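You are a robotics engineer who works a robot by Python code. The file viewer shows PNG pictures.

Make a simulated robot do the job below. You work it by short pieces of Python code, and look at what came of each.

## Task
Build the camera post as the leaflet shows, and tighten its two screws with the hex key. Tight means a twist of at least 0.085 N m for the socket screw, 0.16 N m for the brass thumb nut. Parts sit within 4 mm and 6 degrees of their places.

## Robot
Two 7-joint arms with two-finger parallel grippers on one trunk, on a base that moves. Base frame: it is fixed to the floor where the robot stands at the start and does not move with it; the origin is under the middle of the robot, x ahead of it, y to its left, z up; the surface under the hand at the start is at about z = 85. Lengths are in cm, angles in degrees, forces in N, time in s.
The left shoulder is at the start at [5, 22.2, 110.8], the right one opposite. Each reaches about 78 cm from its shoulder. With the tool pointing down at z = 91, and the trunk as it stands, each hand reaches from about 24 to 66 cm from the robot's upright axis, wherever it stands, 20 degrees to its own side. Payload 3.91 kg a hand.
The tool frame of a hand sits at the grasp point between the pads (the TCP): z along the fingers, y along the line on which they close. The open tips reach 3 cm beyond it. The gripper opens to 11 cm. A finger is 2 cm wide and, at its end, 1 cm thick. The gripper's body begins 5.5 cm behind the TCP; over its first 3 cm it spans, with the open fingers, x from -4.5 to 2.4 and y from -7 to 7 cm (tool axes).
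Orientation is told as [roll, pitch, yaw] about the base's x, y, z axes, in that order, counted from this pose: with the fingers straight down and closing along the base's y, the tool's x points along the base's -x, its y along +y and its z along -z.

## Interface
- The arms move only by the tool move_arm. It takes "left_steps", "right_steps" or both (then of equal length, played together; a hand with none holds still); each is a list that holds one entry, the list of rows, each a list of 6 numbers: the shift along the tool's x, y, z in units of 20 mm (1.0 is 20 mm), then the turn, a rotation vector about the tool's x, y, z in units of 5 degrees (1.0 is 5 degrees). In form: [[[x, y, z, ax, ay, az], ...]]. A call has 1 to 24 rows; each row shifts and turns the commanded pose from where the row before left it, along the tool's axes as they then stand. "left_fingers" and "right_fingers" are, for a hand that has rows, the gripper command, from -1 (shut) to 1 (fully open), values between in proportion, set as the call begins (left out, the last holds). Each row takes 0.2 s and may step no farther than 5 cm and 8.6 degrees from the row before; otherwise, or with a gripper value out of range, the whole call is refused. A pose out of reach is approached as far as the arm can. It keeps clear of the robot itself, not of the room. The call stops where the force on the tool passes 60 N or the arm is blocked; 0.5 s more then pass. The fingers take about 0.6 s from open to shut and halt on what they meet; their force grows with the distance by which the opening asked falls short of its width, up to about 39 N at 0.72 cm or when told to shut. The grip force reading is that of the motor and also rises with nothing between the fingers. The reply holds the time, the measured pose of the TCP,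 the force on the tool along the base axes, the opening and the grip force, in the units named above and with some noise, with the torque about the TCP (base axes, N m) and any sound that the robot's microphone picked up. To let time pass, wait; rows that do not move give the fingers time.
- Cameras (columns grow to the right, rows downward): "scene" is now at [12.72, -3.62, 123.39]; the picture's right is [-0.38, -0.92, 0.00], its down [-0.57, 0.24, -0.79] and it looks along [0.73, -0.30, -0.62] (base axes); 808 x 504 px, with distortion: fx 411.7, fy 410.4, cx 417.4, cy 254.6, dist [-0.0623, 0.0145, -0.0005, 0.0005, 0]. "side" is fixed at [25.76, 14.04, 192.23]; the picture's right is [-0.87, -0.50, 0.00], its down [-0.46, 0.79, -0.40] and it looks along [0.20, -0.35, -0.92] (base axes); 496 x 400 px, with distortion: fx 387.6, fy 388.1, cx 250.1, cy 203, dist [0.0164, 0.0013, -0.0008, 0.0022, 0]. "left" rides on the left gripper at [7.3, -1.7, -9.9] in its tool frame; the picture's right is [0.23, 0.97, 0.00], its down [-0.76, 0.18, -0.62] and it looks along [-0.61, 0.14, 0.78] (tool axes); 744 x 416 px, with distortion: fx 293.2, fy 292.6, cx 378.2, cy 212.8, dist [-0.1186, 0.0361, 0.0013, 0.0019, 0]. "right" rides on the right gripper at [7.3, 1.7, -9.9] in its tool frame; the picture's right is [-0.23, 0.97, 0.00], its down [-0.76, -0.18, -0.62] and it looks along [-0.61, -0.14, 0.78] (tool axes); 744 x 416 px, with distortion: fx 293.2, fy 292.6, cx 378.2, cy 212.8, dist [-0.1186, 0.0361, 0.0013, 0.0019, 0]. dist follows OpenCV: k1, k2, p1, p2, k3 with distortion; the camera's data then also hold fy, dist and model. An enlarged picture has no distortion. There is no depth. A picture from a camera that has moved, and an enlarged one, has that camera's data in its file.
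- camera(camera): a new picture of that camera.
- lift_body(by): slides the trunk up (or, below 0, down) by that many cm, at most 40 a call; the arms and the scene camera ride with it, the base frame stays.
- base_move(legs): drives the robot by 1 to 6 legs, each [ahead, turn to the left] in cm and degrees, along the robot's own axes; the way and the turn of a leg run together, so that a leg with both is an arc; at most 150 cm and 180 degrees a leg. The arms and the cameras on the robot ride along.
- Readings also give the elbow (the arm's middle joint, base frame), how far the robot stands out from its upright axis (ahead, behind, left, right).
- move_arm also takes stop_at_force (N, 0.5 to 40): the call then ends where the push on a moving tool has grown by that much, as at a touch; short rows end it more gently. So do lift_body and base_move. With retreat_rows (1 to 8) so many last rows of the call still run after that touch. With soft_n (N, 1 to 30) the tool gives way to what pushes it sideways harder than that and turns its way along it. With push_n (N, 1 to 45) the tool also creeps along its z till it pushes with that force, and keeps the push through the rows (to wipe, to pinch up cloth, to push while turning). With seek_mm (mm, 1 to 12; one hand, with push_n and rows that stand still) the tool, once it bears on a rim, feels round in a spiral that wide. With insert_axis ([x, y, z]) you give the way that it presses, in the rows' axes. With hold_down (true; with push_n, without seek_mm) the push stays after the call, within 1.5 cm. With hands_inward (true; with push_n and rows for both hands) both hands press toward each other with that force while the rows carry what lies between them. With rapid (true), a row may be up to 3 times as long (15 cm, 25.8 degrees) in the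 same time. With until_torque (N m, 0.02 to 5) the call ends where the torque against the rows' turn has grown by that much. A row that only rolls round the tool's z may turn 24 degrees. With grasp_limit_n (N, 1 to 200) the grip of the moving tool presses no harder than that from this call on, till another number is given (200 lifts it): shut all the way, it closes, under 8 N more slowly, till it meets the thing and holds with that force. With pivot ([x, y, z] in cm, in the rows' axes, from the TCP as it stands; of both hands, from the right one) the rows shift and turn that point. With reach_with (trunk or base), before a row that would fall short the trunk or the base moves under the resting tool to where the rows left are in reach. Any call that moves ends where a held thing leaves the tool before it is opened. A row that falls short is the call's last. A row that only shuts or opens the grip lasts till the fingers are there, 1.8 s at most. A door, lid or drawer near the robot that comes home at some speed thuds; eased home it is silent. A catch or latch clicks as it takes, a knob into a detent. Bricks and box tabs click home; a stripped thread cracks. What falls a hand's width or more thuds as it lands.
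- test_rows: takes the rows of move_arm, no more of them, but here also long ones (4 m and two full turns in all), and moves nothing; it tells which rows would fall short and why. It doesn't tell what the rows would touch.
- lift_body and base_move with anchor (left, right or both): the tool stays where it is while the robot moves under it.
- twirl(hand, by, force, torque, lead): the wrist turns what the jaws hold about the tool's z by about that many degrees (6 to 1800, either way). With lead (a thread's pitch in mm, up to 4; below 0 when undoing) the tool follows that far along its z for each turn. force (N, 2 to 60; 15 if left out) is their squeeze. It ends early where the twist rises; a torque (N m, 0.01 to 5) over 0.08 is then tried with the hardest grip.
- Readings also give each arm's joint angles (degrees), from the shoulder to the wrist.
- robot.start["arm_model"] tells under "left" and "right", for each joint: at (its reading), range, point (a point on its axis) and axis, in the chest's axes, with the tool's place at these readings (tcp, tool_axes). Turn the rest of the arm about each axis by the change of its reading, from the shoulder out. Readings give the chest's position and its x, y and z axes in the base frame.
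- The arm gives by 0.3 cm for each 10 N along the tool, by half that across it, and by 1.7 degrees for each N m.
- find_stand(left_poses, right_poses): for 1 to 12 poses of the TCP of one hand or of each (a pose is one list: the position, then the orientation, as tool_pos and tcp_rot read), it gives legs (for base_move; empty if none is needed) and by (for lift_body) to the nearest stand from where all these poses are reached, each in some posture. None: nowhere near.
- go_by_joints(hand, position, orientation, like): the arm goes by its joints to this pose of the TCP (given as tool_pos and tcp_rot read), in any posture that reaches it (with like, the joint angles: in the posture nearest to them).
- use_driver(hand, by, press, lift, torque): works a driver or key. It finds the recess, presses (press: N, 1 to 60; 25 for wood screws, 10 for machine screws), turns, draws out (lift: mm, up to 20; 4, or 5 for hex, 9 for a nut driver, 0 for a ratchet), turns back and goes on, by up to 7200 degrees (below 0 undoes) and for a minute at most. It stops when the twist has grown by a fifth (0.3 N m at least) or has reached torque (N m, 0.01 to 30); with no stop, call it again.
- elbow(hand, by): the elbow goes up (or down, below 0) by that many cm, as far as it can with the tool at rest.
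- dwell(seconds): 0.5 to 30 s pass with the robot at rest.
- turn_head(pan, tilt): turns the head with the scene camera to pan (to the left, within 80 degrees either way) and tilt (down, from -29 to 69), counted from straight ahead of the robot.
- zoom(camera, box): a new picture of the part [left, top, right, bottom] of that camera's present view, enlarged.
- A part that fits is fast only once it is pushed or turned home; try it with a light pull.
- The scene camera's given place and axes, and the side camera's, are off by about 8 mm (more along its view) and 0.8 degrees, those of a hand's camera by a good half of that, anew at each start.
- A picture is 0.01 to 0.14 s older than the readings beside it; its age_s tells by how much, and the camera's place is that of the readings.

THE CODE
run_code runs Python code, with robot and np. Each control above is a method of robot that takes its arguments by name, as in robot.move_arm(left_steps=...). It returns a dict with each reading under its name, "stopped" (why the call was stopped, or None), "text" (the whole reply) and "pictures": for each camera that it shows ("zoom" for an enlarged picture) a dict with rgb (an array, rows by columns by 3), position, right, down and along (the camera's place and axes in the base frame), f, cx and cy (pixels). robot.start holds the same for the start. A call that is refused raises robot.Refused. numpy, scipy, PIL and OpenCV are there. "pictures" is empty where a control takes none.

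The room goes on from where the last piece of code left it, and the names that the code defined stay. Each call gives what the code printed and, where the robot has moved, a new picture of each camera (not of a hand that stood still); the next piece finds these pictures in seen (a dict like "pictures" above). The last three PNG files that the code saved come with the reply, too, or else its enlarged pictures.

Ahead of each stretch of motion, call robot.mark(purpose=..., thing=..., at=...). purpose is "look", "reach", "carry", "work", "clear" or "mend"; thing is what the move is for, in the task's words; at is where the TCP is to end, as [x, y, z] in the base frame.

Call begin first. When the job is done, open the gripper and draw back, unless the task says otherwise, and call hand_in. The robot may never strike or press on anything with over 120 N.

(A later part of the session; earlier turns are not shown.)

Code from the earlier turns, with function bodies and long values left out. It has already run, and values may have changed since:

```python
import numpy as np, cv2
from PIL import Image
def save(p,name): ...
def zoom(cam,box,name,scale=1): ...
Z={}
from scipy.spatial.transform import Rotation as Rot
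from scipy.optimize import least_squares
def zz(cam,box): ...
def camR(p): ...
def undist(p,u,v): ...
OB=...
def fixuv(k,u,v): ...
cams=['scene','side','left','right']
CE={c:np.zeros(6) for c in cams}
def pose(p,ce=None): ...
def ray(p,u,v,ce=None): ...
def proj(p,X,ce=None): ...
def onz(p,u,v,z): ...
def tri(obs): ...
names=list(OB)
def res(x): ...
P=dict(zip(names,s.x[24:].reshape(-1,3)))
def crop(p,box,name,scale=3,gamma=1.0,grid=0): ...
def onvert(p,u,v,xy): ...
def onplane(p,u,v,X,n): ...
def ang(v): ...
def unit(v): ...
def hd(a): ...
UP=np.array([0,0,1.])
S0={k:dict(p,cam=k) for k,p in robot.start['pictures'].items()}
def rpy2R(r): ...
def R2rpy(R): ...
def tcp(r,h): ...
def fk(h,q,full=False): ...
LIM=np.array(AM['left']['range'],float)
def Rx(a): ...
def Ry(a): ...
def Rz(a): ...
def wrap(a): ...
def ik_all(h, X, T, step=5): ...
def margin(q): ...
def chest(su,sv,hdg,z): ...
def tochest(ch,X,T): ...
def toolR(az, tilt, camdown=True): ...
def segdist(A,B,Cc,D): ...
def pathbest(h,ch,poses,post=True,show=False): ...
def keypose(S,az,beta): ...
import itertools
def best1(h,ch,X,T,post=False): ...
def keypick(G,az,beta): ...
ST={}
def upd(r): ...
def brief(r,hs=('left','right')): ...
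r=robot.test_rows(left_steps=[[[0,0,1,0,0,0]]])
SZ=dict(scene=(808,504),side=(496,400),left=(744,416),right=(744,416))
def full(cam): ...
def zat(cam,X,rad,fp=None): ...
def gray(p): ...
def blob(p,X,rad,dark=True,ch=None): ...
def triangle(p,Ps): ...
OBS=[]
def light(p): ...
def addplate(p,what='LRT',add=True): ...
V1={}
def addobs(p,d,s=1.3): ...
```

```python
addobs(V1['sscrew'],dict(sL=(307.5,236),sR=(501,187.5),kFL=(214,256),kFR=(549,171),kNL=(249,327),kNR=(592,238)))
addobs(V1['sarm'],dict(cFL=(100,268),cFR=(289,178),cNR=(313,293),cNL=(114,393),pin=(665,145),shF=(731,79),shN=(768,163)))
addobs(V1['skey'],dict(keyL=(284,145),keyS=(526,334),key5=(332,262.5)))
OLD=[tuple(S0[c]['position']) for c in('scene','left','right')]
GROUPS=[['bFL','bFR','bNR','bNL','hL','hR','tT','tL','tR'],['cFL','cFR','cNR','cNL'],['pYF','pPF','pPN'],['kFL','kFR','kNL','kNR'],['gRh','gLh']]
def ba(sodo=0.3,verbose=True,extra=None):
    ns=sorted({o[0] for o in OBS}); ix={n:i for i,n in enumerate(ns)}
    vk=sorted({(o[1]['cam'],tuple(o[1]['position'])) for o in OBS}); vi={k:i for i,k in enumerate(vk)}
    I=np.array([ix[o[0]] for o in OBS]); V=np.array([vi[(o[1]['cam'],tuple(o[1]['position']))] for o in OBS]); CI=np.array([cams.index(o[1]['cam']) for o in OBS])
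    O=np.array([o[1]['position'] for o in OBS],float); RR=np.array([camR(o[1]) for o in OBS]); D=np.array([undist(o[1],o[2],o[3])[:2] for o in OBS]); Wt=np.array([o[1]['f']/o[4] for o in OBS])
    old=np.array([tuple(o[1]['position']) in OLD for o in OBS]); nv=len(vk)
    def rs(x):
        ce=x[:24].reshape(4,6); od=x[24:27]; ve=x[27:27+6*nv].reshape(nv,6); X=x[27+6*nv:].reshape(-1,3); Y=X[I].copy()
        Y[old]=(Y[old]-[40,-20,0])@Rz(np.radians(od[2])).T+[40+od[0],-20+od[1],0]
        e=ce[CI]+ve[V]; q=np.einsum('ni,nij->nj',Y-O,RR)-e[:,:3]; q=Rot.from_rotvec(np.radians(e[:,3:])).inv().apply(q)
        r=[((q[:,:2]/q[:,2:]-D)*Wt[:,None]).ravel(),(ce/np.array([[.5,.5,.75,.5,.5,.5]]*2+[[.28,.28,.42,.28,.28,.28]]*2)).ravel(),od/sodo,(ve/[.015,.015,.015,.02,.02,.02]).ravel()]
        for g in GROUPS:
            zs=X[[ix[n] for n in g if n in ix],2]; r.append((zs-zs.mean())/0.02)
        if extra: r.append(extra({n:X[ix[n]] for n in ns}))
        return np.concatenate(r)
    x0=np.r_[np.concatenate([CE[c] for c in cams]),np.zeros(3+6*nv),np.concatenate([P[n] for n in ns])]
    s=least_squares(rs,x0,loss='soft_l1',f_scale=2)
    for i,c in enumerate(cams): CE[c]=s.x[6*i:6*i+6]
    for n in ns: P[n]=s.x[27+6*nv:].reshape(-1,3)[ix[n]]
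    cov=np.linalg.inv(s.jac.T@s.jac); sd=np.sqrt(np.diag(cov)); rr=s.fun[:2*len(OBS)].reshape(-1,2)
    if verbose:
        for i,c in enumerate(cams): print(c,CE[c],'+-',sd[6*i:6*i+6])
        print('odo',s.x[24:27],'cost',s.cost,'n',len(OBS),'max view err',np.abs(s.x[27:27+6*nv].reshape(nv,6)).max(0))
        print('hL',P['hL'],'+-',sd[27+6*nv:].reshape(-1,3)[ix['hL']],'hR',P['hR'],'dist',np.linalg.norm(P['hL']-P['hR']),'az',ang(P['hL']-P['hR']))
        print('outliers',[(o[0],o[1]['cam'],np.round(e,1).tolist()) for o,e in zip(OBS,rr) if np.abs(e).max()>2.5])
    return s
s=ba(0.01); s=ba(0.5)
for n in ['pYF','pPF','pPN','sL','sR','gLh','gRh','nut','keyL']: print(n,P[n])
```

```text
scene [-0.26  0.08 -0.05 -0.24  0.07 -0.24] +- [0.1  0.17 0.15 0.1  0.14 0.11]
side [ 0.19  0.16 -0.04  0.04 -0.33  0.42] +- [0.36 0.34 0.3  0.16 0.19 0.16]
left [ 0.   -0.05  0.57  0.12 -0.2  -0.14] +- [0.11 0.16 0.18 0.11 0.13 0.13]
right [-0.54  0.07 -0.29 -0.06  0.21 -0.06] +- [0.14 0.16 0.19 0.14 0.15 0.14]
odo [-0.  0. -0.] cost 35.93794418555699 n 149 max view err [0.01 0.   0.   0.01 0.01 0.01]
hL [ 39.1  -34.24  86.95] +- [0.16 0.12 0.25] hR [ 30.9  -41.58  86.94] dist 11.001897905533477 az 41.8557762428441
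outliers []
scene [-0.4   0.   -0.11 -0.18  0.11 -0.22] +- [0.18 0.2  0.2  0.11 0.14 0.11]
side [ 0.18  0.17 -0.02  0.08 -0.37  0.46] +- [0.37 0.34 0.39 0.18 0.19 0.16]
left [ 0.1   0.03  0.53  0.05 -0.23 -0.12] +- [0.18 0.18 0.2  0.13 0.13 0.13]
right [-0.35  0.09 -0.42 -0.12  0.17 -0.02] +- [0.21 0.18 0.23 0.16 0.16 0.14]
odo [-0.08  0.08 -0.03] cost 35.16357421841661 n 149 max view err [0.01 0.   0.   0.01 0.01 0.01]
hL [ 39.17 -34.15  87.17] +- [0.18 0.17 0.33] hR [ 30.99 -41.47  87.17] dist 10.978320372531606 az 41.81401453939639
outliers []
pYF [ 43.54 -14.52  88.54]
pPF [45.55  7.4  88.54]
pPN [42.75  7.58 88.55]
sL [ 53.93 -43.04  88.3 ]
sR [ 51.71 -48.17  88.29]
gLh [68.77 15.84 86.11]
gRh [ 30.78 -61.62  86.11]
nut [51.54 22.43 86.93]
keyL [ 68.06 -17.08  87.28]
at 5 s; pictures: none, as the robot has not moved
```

```python
s=ba(0.01,False)
from scipy.spatial.transform import Slerp
MOUNT={'left':[], 'right':[]}
def learnmount(h):
    p=full(h); X,T=tcp(ST,h); MOUNT[h].append(((np.array(p['position'])-X)@T,T.T@camR(p)))
for h in('left','right'):
    X,T=tcp(robot.start,h); p=S0[h]; MOUNT[h].append(((np.array(p['position'])-X)@T,T.T@camR(p))); learnmount(h)
def mount(h): return np.mean([m[0] for m in MOUNT[h]],0),Rot.from_matrix([m[1] for m in MOUNT[h]]).mean().as_matrix()
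def tcpcam(p):
    t,M=mount(p['cam']); T=camR(p)@M.T; return np.array(p['position'])-T@t,T
def now(h): return tcpcam(full(h))
def rangle(A,B): return np.degrees(Rot.from_matrix(A.T@B).magnitude())
def bez(pts,s):
    pts=[np.array(p,float) for p in pts]
    while len(pts)>1: pts=[(1-s)*a+s*b for a,b in zip(pts[:-1],pts[1:])]
    return pts[0]
def curve(pts,Rs,ts=None):
    ts=list(np.linspace(0,1,len(Rs))) if ts is None else ts; sl=Slerp(ts,Rot.from_matrix(Rs))
    return lambda s:(bez(pts,s),sl(np.clip(s,ts[0],ts[-1])).as_matrix())
def sample(f,dl=3.5,da=7.5,n=None,nmin=2):
    ss=np.linspace(0,1,201); ps=[f(s) for s in ss]
    c=np.r_[0,np.cumsum([max(np.linalg.norm(b[0]-a[0])/dl,rangle(a[1],b[1])/da,1e-9) for a,b in zip(ps[:-1],ps[1:])])]
    need=max(nmin,int(np.ceil(c[-1]+1.2))); n=n or need
    w=np.ones(n)
    if n>3: w[0]=w[-1]=0.45
    u=np.r_[0,np.cumsum(w)]/w.sum()*c[-1]
    return [f(s) for s in np.interp(u,c,ss)]
def torows(ps):
    return [[float(x) for x in np.r_[(b[0]-a[0])@a[1]/2,np.degrees(Rot.from_matrix(a[1].T@b[1]).as_rotvec())/5]] for a,b in zip(ps[:-1],ps[1:])]
def fing(w): return float(np.clip(-1+2*w/11.0,-1,1))
def test(**paths):
    out=[]
    kw={}
    for h,ps in paths.items():
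        if len(ps)>25: ps=[ps[i] for i in np.round(np.linspace(0,len(ps)-1,25)).astype(int)]
        kw[h+'_steps']=[torows(ps)]
    return robot.test_rows(**kw)['text']
def run(left=None,right=None,lw=None,rw=None,quiet=False,**kw):
    rows={h:(torows(p) if isinstance(p[0],tuple) else p) for h,p in(('left',left),('right',right)) if p is not None}
    n=max(len(v) for v in rows.values())
    for h in rows: rows[h]=rows[h]+[[0.]*6]*(n-len(rows[h]))
    k=int(np.ceil(n/24)); m=int(np.ceil(n/k))
    for i in range(0,n,m):
        a={h+'_steps':[v[i:i+m]] for h,v in rows.items()}
        if lw is not None: a['left_fingers']=fing(lw)
        if rw is not None: a['right_fingers']=fing(rw)
        r=upd(robot.move_arm(**a,**kw))
        if r['stopped']: break
    if not quiet or r['stopped']: brief(r,list(rows))
    return r
def line(h,X,T=None,dl=2.0,da=6,start=None,**k):
    X0,T0=start or now(h); return sample(curve([X0,X],[T0,T0 if T is None else T]),dl,da,**k)
def mark(purpose,thing,at): robot.mark(purpose=purpose,thing=thing,at=[round(float(x),1) for x in at])
def curch(): return np.array(ST['chest position'],float),np.array(ST['chest axes'],float).T
print(curch(), mount('left'),mount('right'))
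ZT=85.5
pd=unit((P['pYF']-P['pPF'])*[1,1,0]); pn=np.cross(UP,pd)
print('post',P['pYF'],P['pPF'],P['pPN'],np.linalg.norm(P['pYF']-P['pPF']),ang(pd),pn)
pbot=P['pPF']*[1,1,0]-1.45*pn+(ZT+1.5)*UP
Tp=toolR(ang(pd),30,camdown=False)
Gp=pbot+14.5*pd-0.7*UP-3*Tp[:,2]
pre=Gp-8*Tp[:,2]; X0,T0=now('left')
path=sample(curve([X0,pre-9*Tp[:,2]+[2,4,3],pre],[T0,Tp]))
print(Gp,pre,len(path),test(left=path)); print(pathbest('left',curch(),path[::2]+[(Gp,Tp)],post=False))
```

```text
(array([  8.89,  -2.42, 121.51]), array([[ 0.86,  0.51,  0.  ],
       [-0.51,  0.86,  0.  ],
       [ 0.  ,  0.  ,  1.  ]])) (array([ 7.42, -1.69, -9.75]), array([[ 0.23, -0.76, -0.61],
       [ 0.97,  0.18,  0.14],
       [ 0.  , -0.62,  0.78]])) (array([ 7.41,  1.88, -9.98]), array([[-0.23, -0.76, -0.61],
       [ 0.97, -0.18, -0.14],
       [ 0.  , -0.62,  0.78]]))
post [ 43.46 -14.55  88.34] [45.47  7.41 88.34] [42.67  7.59 88.34] 22.055464682126203 -95.23786779201718 [ 1.   -0.09  0.  ]
[42.57 -8.39 88.9 ] [ 42.2  -12.37  95.83] 13 every row is in reach
(22, [143, 11, -95, 96, 142, -91, 83], [88, 16, -120, 103, 93, -88, 22])
at 5 s; pictures: scene, side
```

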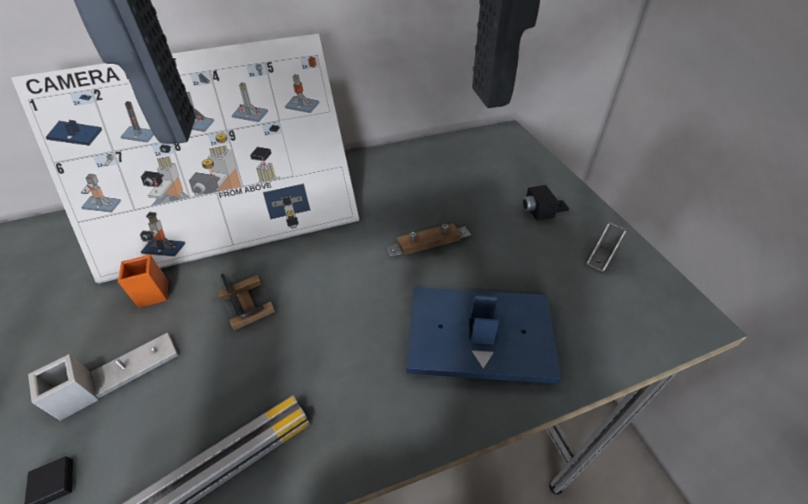

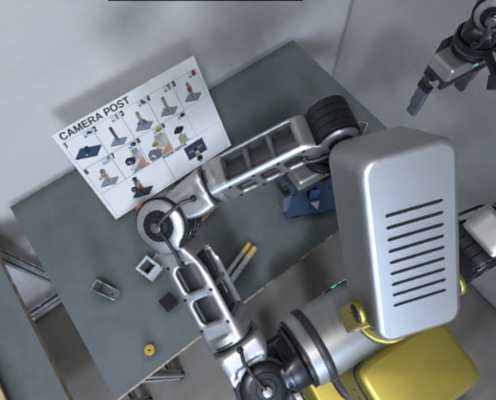

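```python
C=(P['hL']+P['hR'])/2; AZ=ang(P['hL']-P['hR'])
def simik(h,ps,q0=None,ch=None):
    q=np.array(ST[h+'_joint angles'] if q0 is None else q0,float); ch=ch or curch(); out=[]
    for X,T in ps:
        X,T=tochest(ch,X,T)
        for it in range(25):
            x,t,pts,axs=fk(h,q,True); e=np.r_[X-x,20*Rot.from_matrix(T@t.T).as_rotvec()]
            J=np.vstack([np.cross(axs,x-pts).T,20*axs.T]); Ji=J.T@np.linalg.inv(J@J.T+0.5*np.eye(6))
            g=np.where(q-LIM[:,0]<25,25-(q-LIM[:,0]),0)-np.where(LIM[:,1]-q<25,25-(LIM[:,1]-q),0)
            dq=np.degrees(Ji@e)+0.05*(np.eye(7)-np.linalg.pinv(J)@J)@g; q=np.clip(q+np.clip(dq,-8,8),LIM[:,0],LIM[:,1])
        out.append((q.copy(),np.linalg.norm(e),ch[0]+ch[1]@pts[3]))
    return out
def showsim(h,ps,k=4,**kw):
    o=simik(h,ps,**kw)
    for i in list(range(0,len(o)-1,k))+[len(o)-1]: print('  ',i,np.round(o[i][0]).astype(int),'err %.1f'%o[i][1],'elbow',np.round(o[i][2]))
    return o[-1][0]
Tobj=np.array([pn,np.cross(pd,pn),pd]).T   # post frame: z toward yellow end
rel=(Tp.T@(pbot-Gp),Tp.T@Tobj)
for az in (AZ,AZ+90):
    Tu=toolR(az,60); print((Tu@rel[1])[:,2]); Xu=C+7*UP-Tu@rel[0]
    p2=sample(curve([Gp,Gp+18*UP,Xu+[0,6,4],Xu],[Tp,Tu],[0.12,0.95]))
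    allp=path+[(Gp,Tp)]+p2[1:]+[(Xu-8*UP,Tu)]
    print(az,len(p2),test(left=allp)); showsim('left',allp)
```

```text
[-0. -0.  1.]
41.855774995731004 18 left hand would fall short: row 16, 17, 18, 19, 20, 21, 22, 23, 24 (row 16: joint 7 at its end (1 is at the shoulder); short by 1.2 cm and 3.0 degrees; another posture of the arm reaches the last pose; with reach_with the robot looks for a place from which the rows are in reach)
   0 [119   8 -69  96 -57 109 -81] err 0.0 elbow [ 48.   3. 137.]
   4 [ 118   18  -90  106  -56   97 -108] err 0.0 elbow [ 50.   7. 135.]
   8 [ 107   18 -106  106  -67   93 -138] err 0.0 elbow [ 52.   6. 130.]
   12 [  97   11 -116  100  -76   93 -160] err 0.0 elbow [ 52.   2. 124.]
   16 [  98   18 -114  109  -79   91 -159] err 0.0 elbow [ 53.   6. 125.]
   20 [  94   25  -90  111  -78   90 -172] err 0.2 elbow [ 54.   9. 124.]
   24 [  73   15  -60  102  -89   92 -172] err 5.3 elbow [ 52.   5. 114.]
   28 [  62    6  -52   90  -90   78 -172] err 14.2 elbow [ 48.   2. 109.]
   31 [  51    3  -53   80  -90   70 -172] err 21.3 elbow [ 45.   2. 104.]
[ 0. -0.  1.]
131.855774995731 18 every row is in reach
   0 [119   8 -69  96 -57 109 -81] err 0.0 elbow [ 48.   3. 137.]
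   4 [ 118   18  -90  106  -56   97 -108] err 0.0 elbow [ 50.   7. 135.]
   8 [ 107   18 -106  106  -67   93 -138] err 0.0 elbow [ 52.   6. 130.]
   12 [  97   11 -116  100  -76   93 -160] err 0.0 elbow [ 52.   2. 124.]
   16 [  99   17 -114  109  -79   91 -154] err 0.0 elbow [ 53.   6. 125.]
   20 [ 109   18 -102  118  -83   83 -132] err 0.0 elbow [ 52.   6. 130.]
   24 [ 114    8  -99  117 -100   76 -104] err 0.0 elbow [ 49.   2. 133.]
   28 [ 113   -8 -102  111 -127   81  -73] err 0.0 elbow [ 45.  -5. 133.]
   31 [  98  -17 -114  103 -147   84  -61] err 0.0 elbow [ 43.  -9. 125.]
at 5 s; pictures: scene, side
```

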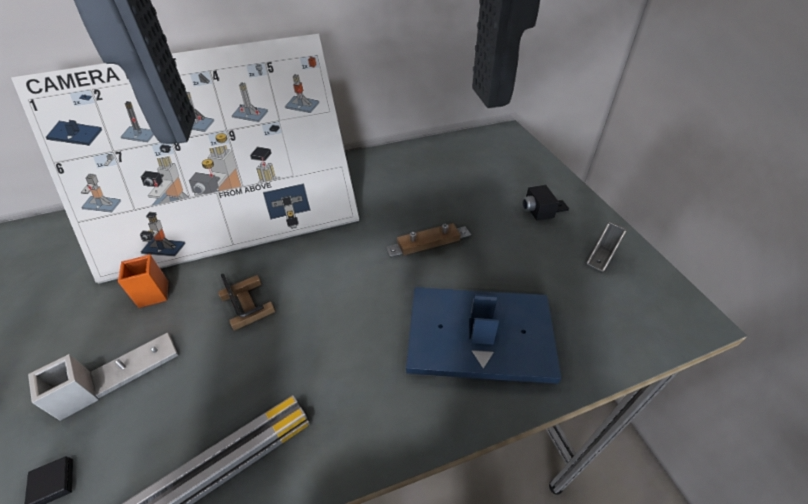

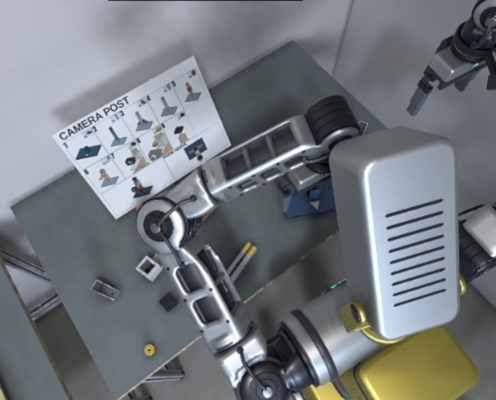

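```python
Tp=toolR(ang(pd),30,camdown=True)
Gp=pbot+15.5*pd-0.7*UP-3*Tp[:,2]
pre=Gp-8*Tp[:,2]; X0,T0=now('left')
path=sample(curve([X0,pre-9*Tp[:,2]+[2,4,3],pre],[T0,Tp],[0,0.95]))
rel=(Tp.T@(pbot-Gp),Tp.T@Tobj)
Tu=toolR(AZ,60,False); print((Tu@rel[1])[:,2]); Xu=C+7*UP-Tu@rel[0]
p2=sample(curve([Gp,Gp+18*UP,Xu+[0,6,4],Xu],[Tp,Tu],[0.12,0.95]))
allp=path+[(Gp,Tp)]+p2[1:]+[(Xu-8*UP,Tu)]
print(len(path),len(p2),test(left=allp)); showsim('left',allp)
if test(left=allp).startswith('every'):
    mark('reach','post',Gp); r=run(left=path,lw=6.5); learnmount('left'); X,T=now('left'); print(X-pre,rangle(T,Tp))
```

```text
[-0. -0.  1.]
19 18 every row is in reach
   0 [119   8 -69  96 -57 109 -81] err 0.0 elbow [ 48.   3. 137.]
   4 [128  15 -93 107 -55  93 -67] err 0.0 elbow [ 47.   7. 139.]
   8 [ 126   13 -108  111  -61   87  -42] err 0.0 elbow [ 48.   6. 138.]
   12 [ 121    7 -120  108  -63   82  -17] err 0.0 elbow [ 48.   3. 136.]
   16 [ 112    3 -126  100  -63   82    8] err 0.0 elbow [ 49.  -0. 131.]
   20 [  97   10 -127  102  -77   81   20] err 0.0 elbow [ 52.   2. 124.]
   24 [ 108   19 -112  110  -70   81   11] err 0.0 elbow [ 52.   7. 130.]
   28 [106  23 -98 106 -66  72  -5] err 0.0 elbow [ 53.   9. 129.]
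   32 [ 95  19 -88  96 -63  59 -25] err 0.0 elbow [ 53.   6. 124.]
   36 [ 80  12 -79  83 -58  52 -50] err 0.0 elbow [ 52.   3. 117.]
   37 [ 72  11 -82  80 -61  49 -58] err 0.0 elbow [ 51.   3. 113.]
t 9.3 stopped None
  left [42.24, -13.25, 95.81] [-0.2, -30.1, 84.9] F [-0.5, 0.2, -0.6] M [0.04, 0.02, -0.01] open 6.46 0.0 q [102.7, 5.8, -122.3, 97.9, -69.7, 86.7, 18.0]
   ["left joints allow a turn about the tool's z of: [190.0, -170.0]"]
[0.1  0.1  0.02] 0.1821329992222518
at 9 s; pictures: scene, left, side
```

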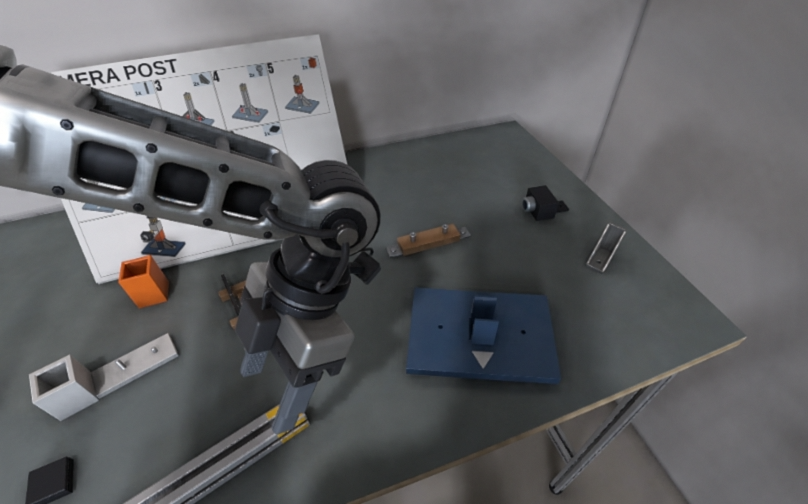

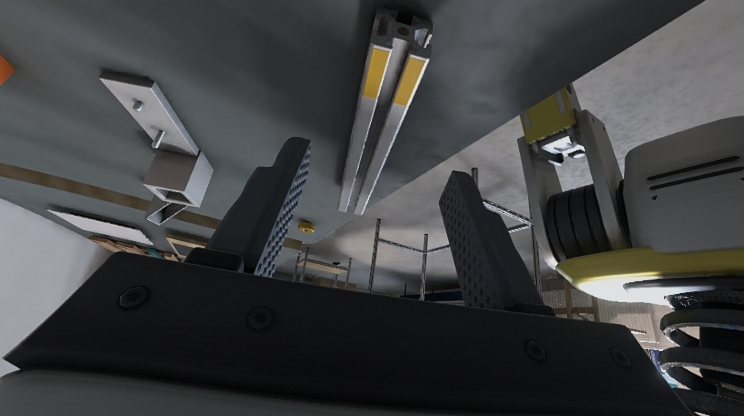

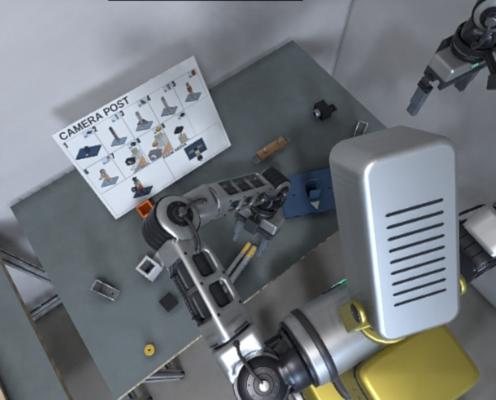

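```python
def boxedges(O,R,lo,hi):
    c=np.array(list(itertools.product(*zip(lo,hi))),float); E=[]
    for i in range(8):
        for b in(1,2,4):
            if not i&b: E.append((O+R@c[i],O+R@c[i|b]))
    return E
def circ(O,r,n=UP,k=24):
    a=unit(np.cross(n,[1,0.3,0.1]));b=np.cross(n,a); q=[O+r*(a*np.cos(t)+b*np.sin(t)) for t in np.linspace(0,2*np.pi,k+1)]; return list(zip(q[:-1],q[1:]))
def over(p,edges,name,scale=1.5,gamma=0.7,box=None,grid=50,pts=()):
    H,W=p['rgb'].shape[:2]; box=box or (0,0,W,H); crop(p,box,name,scale,gamma,grid); a=np.array(Image.open(name)); b=a.copy()
    f=lambda uv:np.round(((uv-np.array(box[:2])+.5)*scale-.5)*16).astype(np.int32)
    for A,B in edges:
        q=np.linspace(A,B,8); o,R=pose(p)
        if ((q-o)@R[:,2]).min()<1: continue
        cv2.polylines(b,[f(proj(p,q))],False,(255,40,40),1,cv2.LINE_AA,4)
    for X in pts: cv2.circle(b,tuple(f(proj(p,X)).tolist()),40,(0,255,255),1,cv2.LINE_AA,4)
    Image.fromarray((0.25*a+0.75*b).astype(np.uint8)).save(name)
V2={}
V2['end']=zz('left',[345,0,465,110]); E=boxedges(pbot,Tobj,[-1.5,-1.5,0],[1.5,1.5,22])
over(V2['end'],E,'a.png',2.2,0.6,(130,0,620,417))
V2['far']=zz('left',[290,160,410,245]); over(V2['far'],E,'b.png',1.5,0.7,pts=[P['nut']])
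V2['arm']=zz('left',[90,60,230,235]); over(V2['arm'],[],'c.png',2.2,0.7,(150,0,600,417),pts=[P[n] for n in('cFL','cFR','cNR','cNL','pin','shF','shN')])
```

```text
at 9 s; pictures: a.png, b.png, c.png
```

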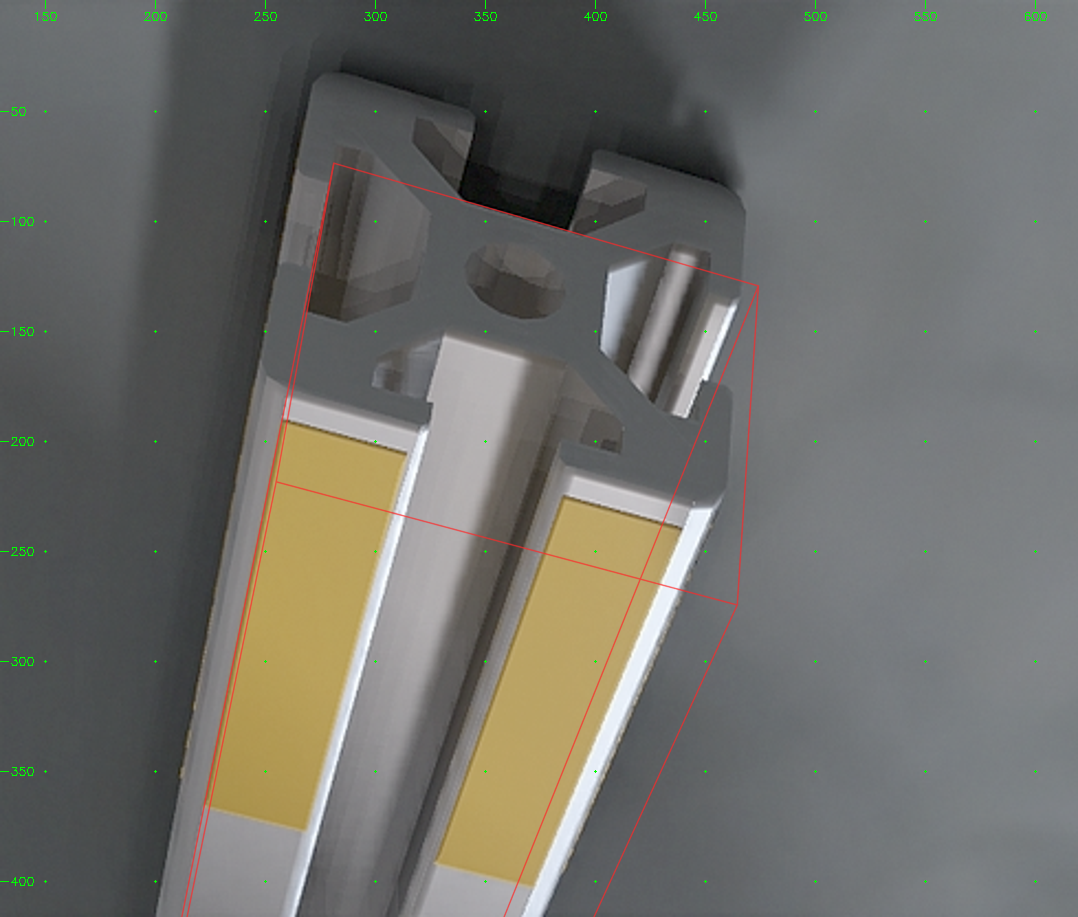

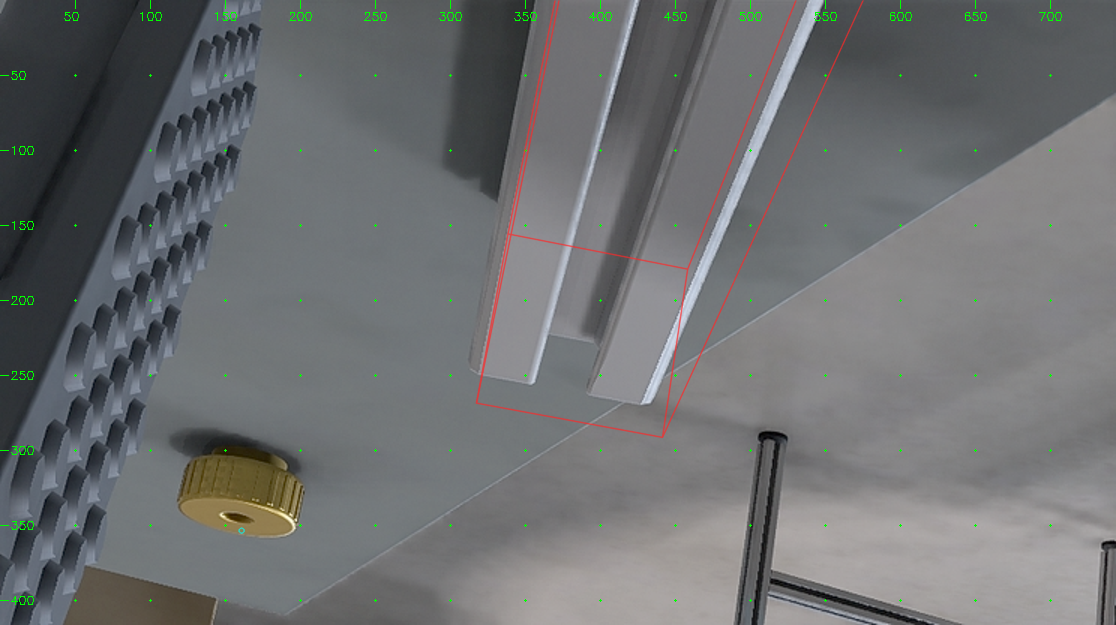

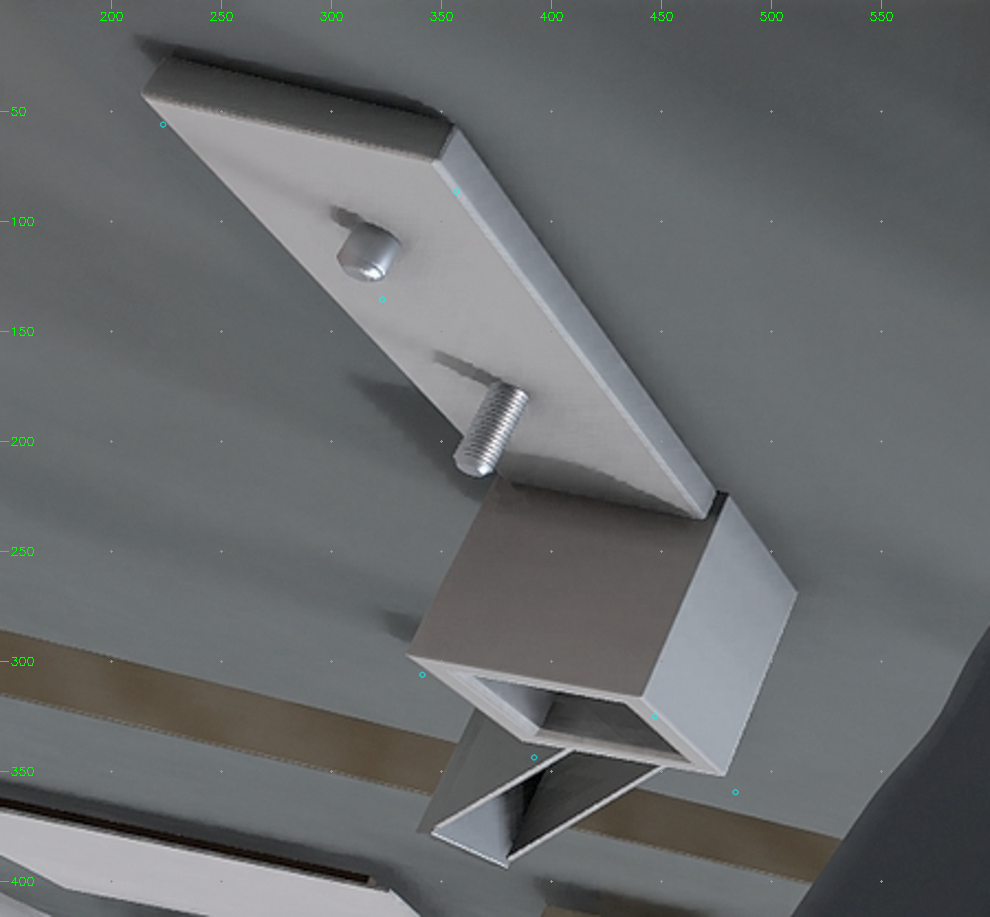

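```python
addobs(V2['far'],dict(nut=(158,344.5)),1.0); addobs(V2['far'],dict(pPF=(315,248),pPN=(436,270)),3)
addobs(V2['arm'],dict(cFR=(334,297),cNR=(441,316),cNL=(479,352),cFL=(387,336),shF=(213,42),shN=(348,73)),1.2); addobs(V2['arm'],dict(pin=(316,123)),2)
addobs(V2['end'],dict(pYF=(253,174)),5)
s=ba(0.01)
for n in ['pYF','pPF','pPN','sL','sR','gLh','gRh','nut','keyL','cFL','shF','shN','pin']: print(n,P[n])
print('table z',onvert(Z['sbase'],672,483,P['bNR'])[2],onvert(Z['sarm'],368,441,P['cNL'])[2],onvert(V2['arm'],512,269,P['cNL'])[2],onvert(V2['arm'],481,223,P['cNR'])[2],onvert(V2['arm'],357,55,P['shN'])[2])
```

```text
scene [-0.32  0.19  0.18 -0.26  0.18 -0.15] +- [0.07 0.16 0.1  0.08 0.1  0.08]
side [ 0.09  0.1   0.01  0.03 -0.31  0.56] +- [0.34 0.32 0.22 0.16 0.18 0.11]
left [-0.01 -0.05  0.82  0.18 -0.31 -0.03] +- [0.08 0.13 0.13 0.08 0.1  0.08]
right [-0.64  0.02 -0.07 -0.01  0.14  0.06] +- [0.13 0.14 0.13 0.14 0.13 0.1 ]
odo [ 0.  0. -0.] cost 40.03113979971773 n 160 max view err [0.01 0.01 0.   0.01 0.01 0.01]
hL [ 39.18 -34.37  86.6 ] +- [0.06 0.08 0.16] hR [ 30.94 -41.71  86.6 ] dist 11.032356715321031 az 41.716770704374575
outliers []
pYF [ 43.61 -14.64  88.01]
pPF [45.68  7.37 88.  ]
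pPN [42.85  7.56 88.01]
sL [ 53.99 -43.33  87.71]
sR [ 51.74 -48.49  87.7 ]
gLh [69.02 15.8  85.52]
gRh [ 30.69 -61.97  85.52]
nut [51.7  22.44 86.4 ]
keyL [ 68.25 -17.28  86.68]
cFL [65.95  7.33 89.99]
shF [64.37 -6.99 85.75]
shN [60.39 -6.65 85.79]
pin [62.5  -4.67 86.54]
table z 85.36111414409686 85.06459815150725 84.99427554070672 84.93763658057227 85.01675169680989
at 9 s; pictures: none, as the robot has not moved
```

```python
ZT=85.0
def fingedges(h,w=None,ps=None):
    X,T=ps or now(h); w=ST[h+'_opening'] if w is None else w
    return boxedges(X,T,[-1,w/2,0],[1,w/2+1,3])+boxedges(X,T,[-1,-w/2-1,0],[1,-w/2,3])
pd=unit((P['pYF']-P['pPF'])*[1,1,0]); pn=np.cross(UP,pd)
pbot=(P['pPF']+P['pPN'])/2*[1,1,0]+(ZT+1.5)*UP; Tobj=np.array([pn,np.cross(pd,pn),pd]).T
E=boxedges(pbot,Tobj,[-1.5,-1.5,0],[1.5,1.5,22])+fingedges('left')
over(V2['end'],E,'a.png',1.6,0.6,(130,0,620,417))
V2['f1']=zz('left',[240,125,360,225]); over(V2['f1'],E,'b.png',1.8,0.5,(100,0,650,417))
V2['f2']=zz('left',[410,155,530,235]); over(V2['f2'],E,'c.png',1.8,0.5,(100,0,650,417))
```

```text
at 9 s; pictures: a.png, b.png, c.png
```

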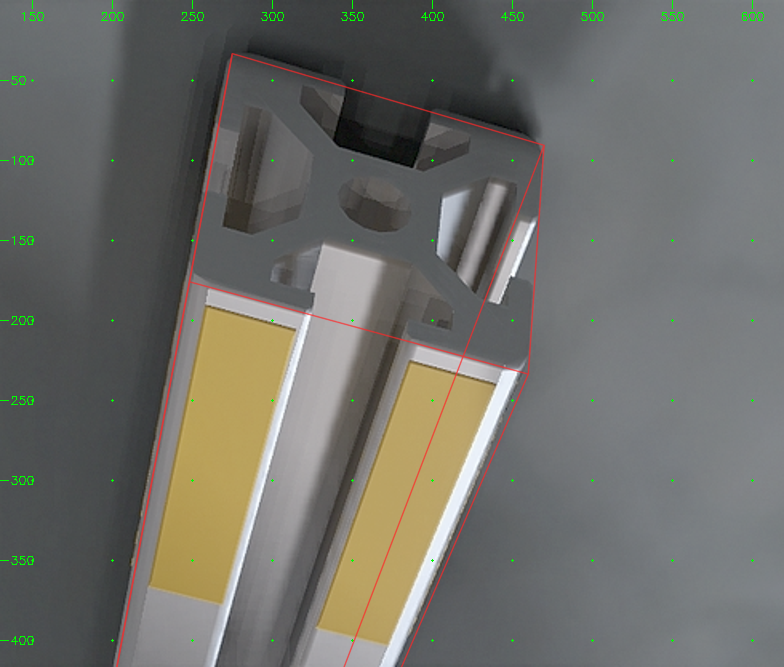

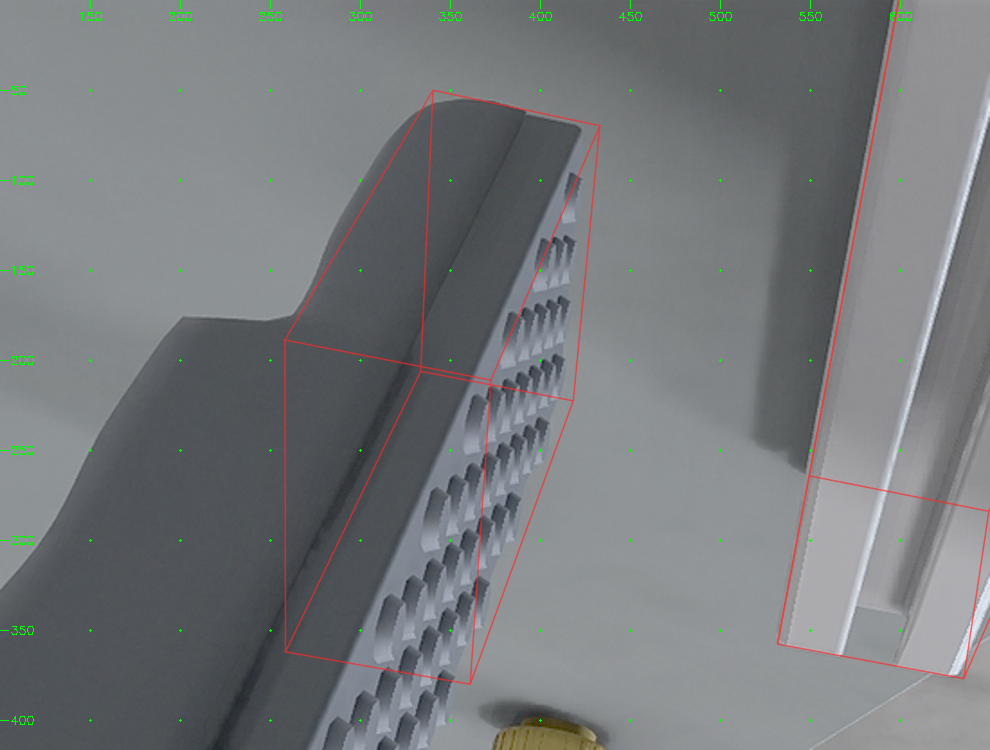

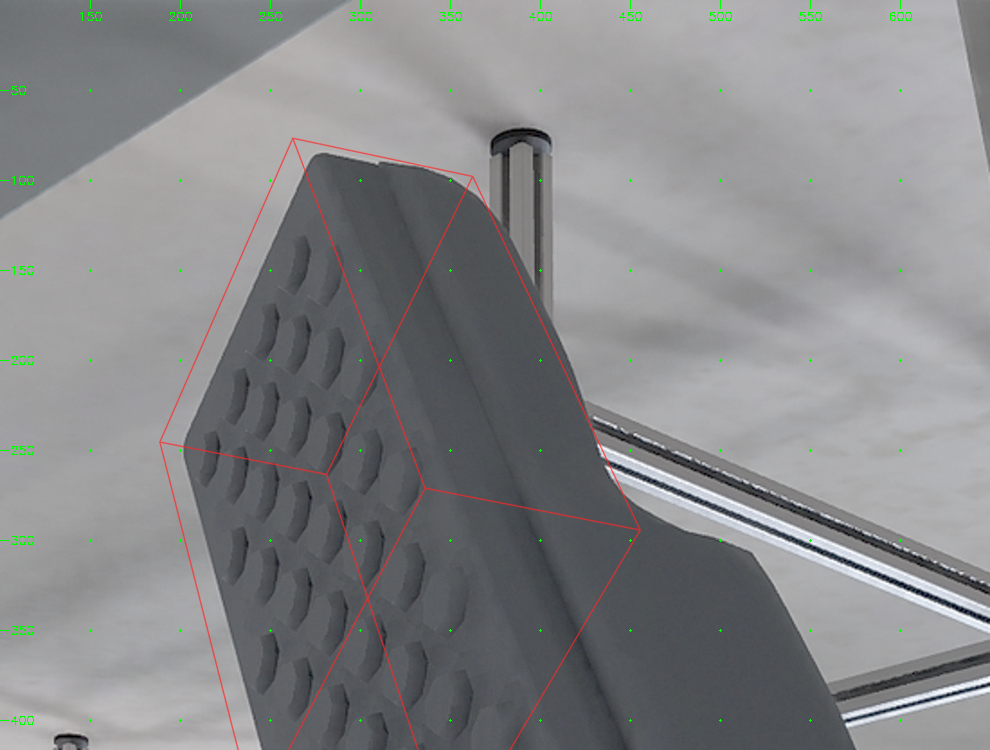

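```python
Tp=toolR(ang(pd),30,camdown=True)
Gp=pbot+15.5*pd-0.65*UP-3*Tp[:,2]
mark('reach','post',Gp)
r=run(left=line('left',Gp,Tp,dl=2.2))
r=run(left=[[0]*6]*4,lw=0); learnmount('left')
X,T=now('left'); print(X-Gp,rangle(T,Tp))
V2['g']=full('left'); over(V2['g'],boxedges(pbot,Tobj,[-1.5,-1.5,0],[1.5,1.5,22]),'a.png',1.5,0.7,grid=0)
```

```text
t 10.7 stopped None
  left [42.48, -9.46, 88.45] [-0.2, -30.1, 84.7] F [-0.2, 0.8, 0.1] M [0.03, 0.03, -0.01] open 6.46 0.0 q [95.2, 8.3, -129.5, 100.0, -78.7, 78.8, 20.3]
   ["left joints allow a turn about the tool's z of: [190.0, -160.0]"]
t 12.1 stopped None
  left [42.55, -9.38, 88.56] [-0.1, -30.1, 84.6] F [-0.2, 1.4, -0.1] M [0.01, 0.0, -0.03] open 2.98 39.0 q [95.3, 8.4, -129.4, 100.1, -78.7, 78.9, 20.3]
   ["left joints allow a turn about the tool's z of: [190.0, -160.0]"]
[-0.09  0.19  0.1 ] 0.17536465567129952
at 12 s; pictures: scene, left, side, a.png
```

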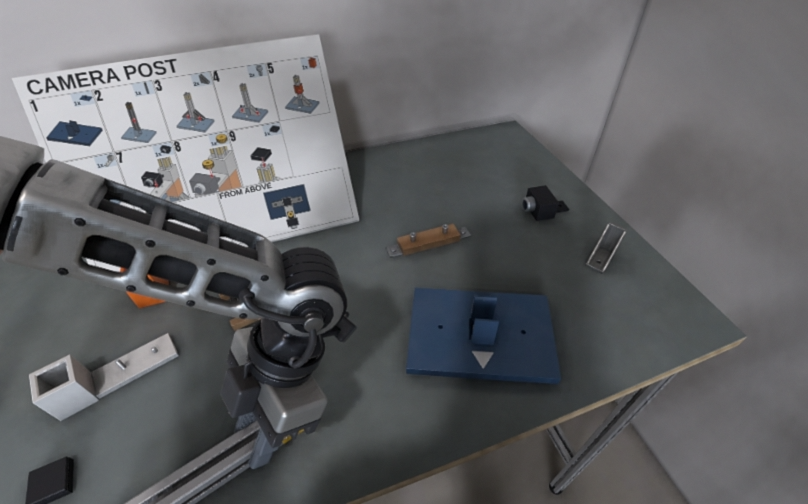

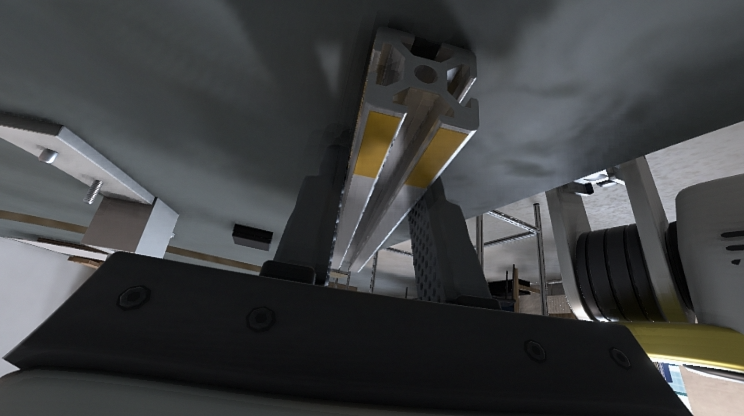

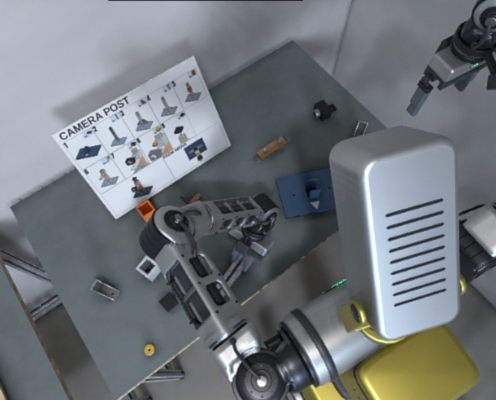

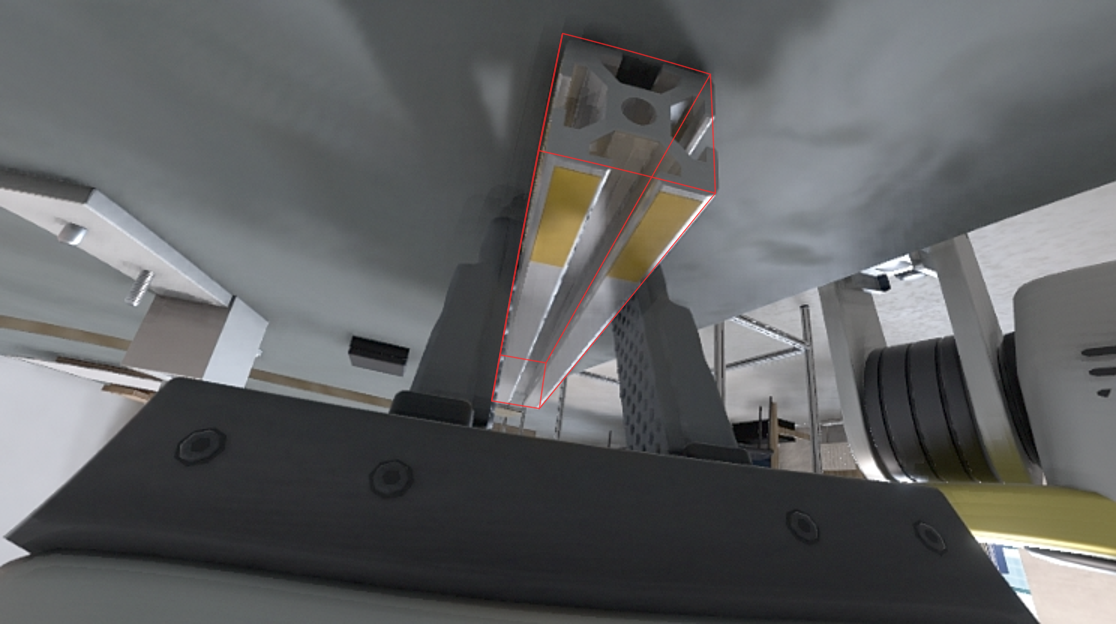

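```python
C=(P['hL']+P['hR'])/2; AZ=ang(P['hL']-P['hR']); EA=hd(AZ); EF=hd(AZ+90); RP=np.array([EA,EF,UP]).T
X,T=now('left'); rel=(T.T@(pbot-X),T.T@Tobj); print(rel)
def toolfor(rel,O,R): T=R@rel[1].T; return O-T@rel[0],T
def objof(rel,ps): return ps[0]+ps[1]@rel[0],ps[1]@rel[1]
def snap(R,ref):
    # the 90-degree turn of ref about the vertical that is nearest to R
    return min((ref@Rz(k*np.pi/2) for k in range(4)),key=lambda M:rangle(M,R))
Rpost=snap(toolR(AZ,60,False)@rel[1],RP); Xu,Tu=toolfor(rel,C+6.0*UP,Rpost)
p2=sample(curve([X,X+20*UP,Xu+[1,8,7],Xu],[T,Tu],[0.10,0.92]),dl=3,da=6.5)
for ps in p2: O,R=objof(rel,ps); print(np.round(ps[0],1),np.round(O,1),round(np.linalg.norm((O-C)[:2]),1))
print(test(left=p2))
```

```text
(array([-13.52,  -0.11,  10.21]), array([[ 0.  , -0.5 ,  0.87],
       [-1.  , -0.  ,  0.  ],
       [ 0.  , -0.87, -0.5 ]]))
[42.6 -9.3 88.5] [44.3  7.5 86.5] 46.4
[42.6 -9.3 89.9] [44.3  7.4 87.8] 46.4
[42.5 -9.6 92.8] [44.2  7.1 90.8] 46.1
[ 42.3 -10.2  95.7] [44.3  6.4 92.8] 45.4
[ 42.1 -11.   98.3] [44.5  5.1 93.7] 44.2
[ 41.8 -12.1 100.7] [44.6  3.4 94.5] 42.5
[ 41.5 -13.5 102.9] [44.5  1.3 95.1] 40.5
[ 41.1 -15.  104.8] [44.3 -1.1 95.6] 38.0
[ 40.7 -16.6 106.6] [43.9 -3.9 95.9] 35.3
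[ 40.3 -18.4 108. ] [43.4 -6.8 96.1] 32.3
[ 39.9 -20.2 109.3] [ 42.8 -10.   96.1] 29.1
[ 39.4 -22.2 110.3] [ 42.1 -13.3  96.1] 25.7
[ 38.9 -24.2 111.1] [ 41.2 -16.8  96. ] 22.1
[ 38.5 -26.1 111.6] [ 40.3 -20.3  95.8] 18.5
[ 38.1 -28.1 111.9] [ 39.3 -23.8  95.5] 14.8
[ 37.7 -30.  111.9] [ 38.2 -27.4  95.2] 11.2
[ 37.3 -31.8 111.7] [ 37.1 -30.8  94.8] 7.6
[ 37.  -33.5 111.2] [ 36.  -34.1  94.3] 4.1
[ 36.7 -35.5 110.2] [ 35.2 -37.   93.4] 1.1
[ 36.5 -36.6 109.4] [ 35.1 -38.   92.6] 0.0
every row is in reach
at 12 s; pictures: scene, side
```

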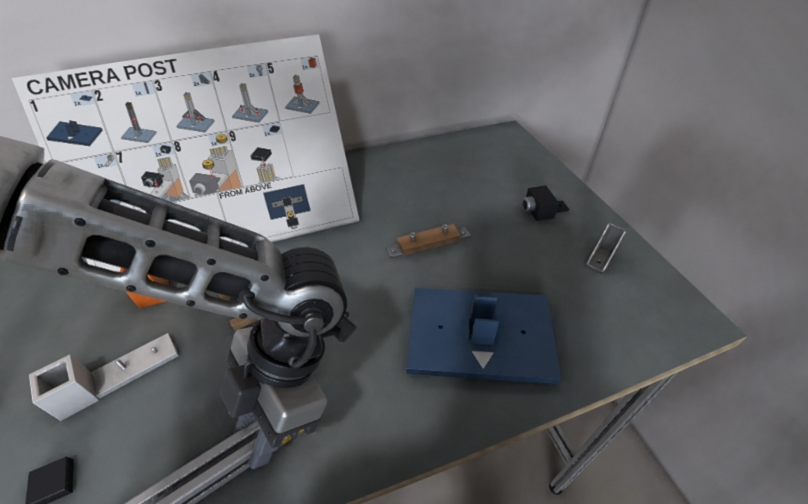

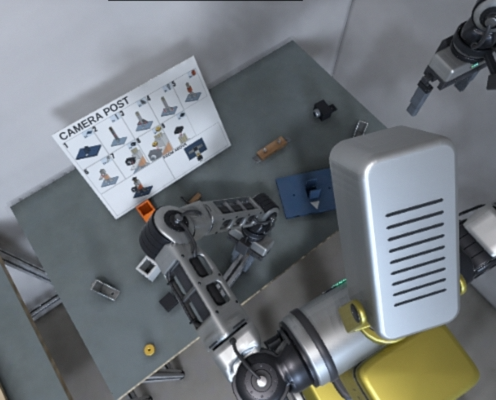

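```python
mark('carry','post',Xu-7.2*UP)
r=run(left=p2); learnmount('left')
def plateedges():
    return boxedges(C,RP,[-1.45,1.55,0],[1.45,1.92,4.8])+boxedges(C,RP,[-1.45,-1.92,0],[1.45,-1.55,4.8])+circ(P['hL'],.28)+circ(P['hR'],.28)
O,R=objof(rel,now('left')); print((O-C)@RP,np.degrees(Rot.from_matrix(R@Rpost.T).as_rotvec())@RP)
E=plateedges()+boxedges(O,R,[-1.5,-1.5,0],[1.5,1.5,22])
V3={}
for cam,nm in zip(('scene','right','left'),'abc'):
    V3[cam]=zat(cam,[C,C+8*UP,P['hL'],P['hR']],1.5); over(V3[cam],E,nm+'.png',1.6,0.6)
```

```text
t 16.3 stopped None
  left [36.41, -36.77, 109.41] [0.1, 60.1, 42.0] F [0.8, -0.5, -2.8] M [0.01, -0.06, -0.01] open 2.98 38.3 q [78.4, 11.8, -81.0, 82.1, -57.9, 50.7, -53.3]
   ["left joints allow a turn about the tool's z of: [120.0, -290.0]"]
[-0.01 -0.14  5.91] [-0.04  0.18  0.03]
at 16 s; pictures: scene, left, side, a.png, b.png, c.png
```

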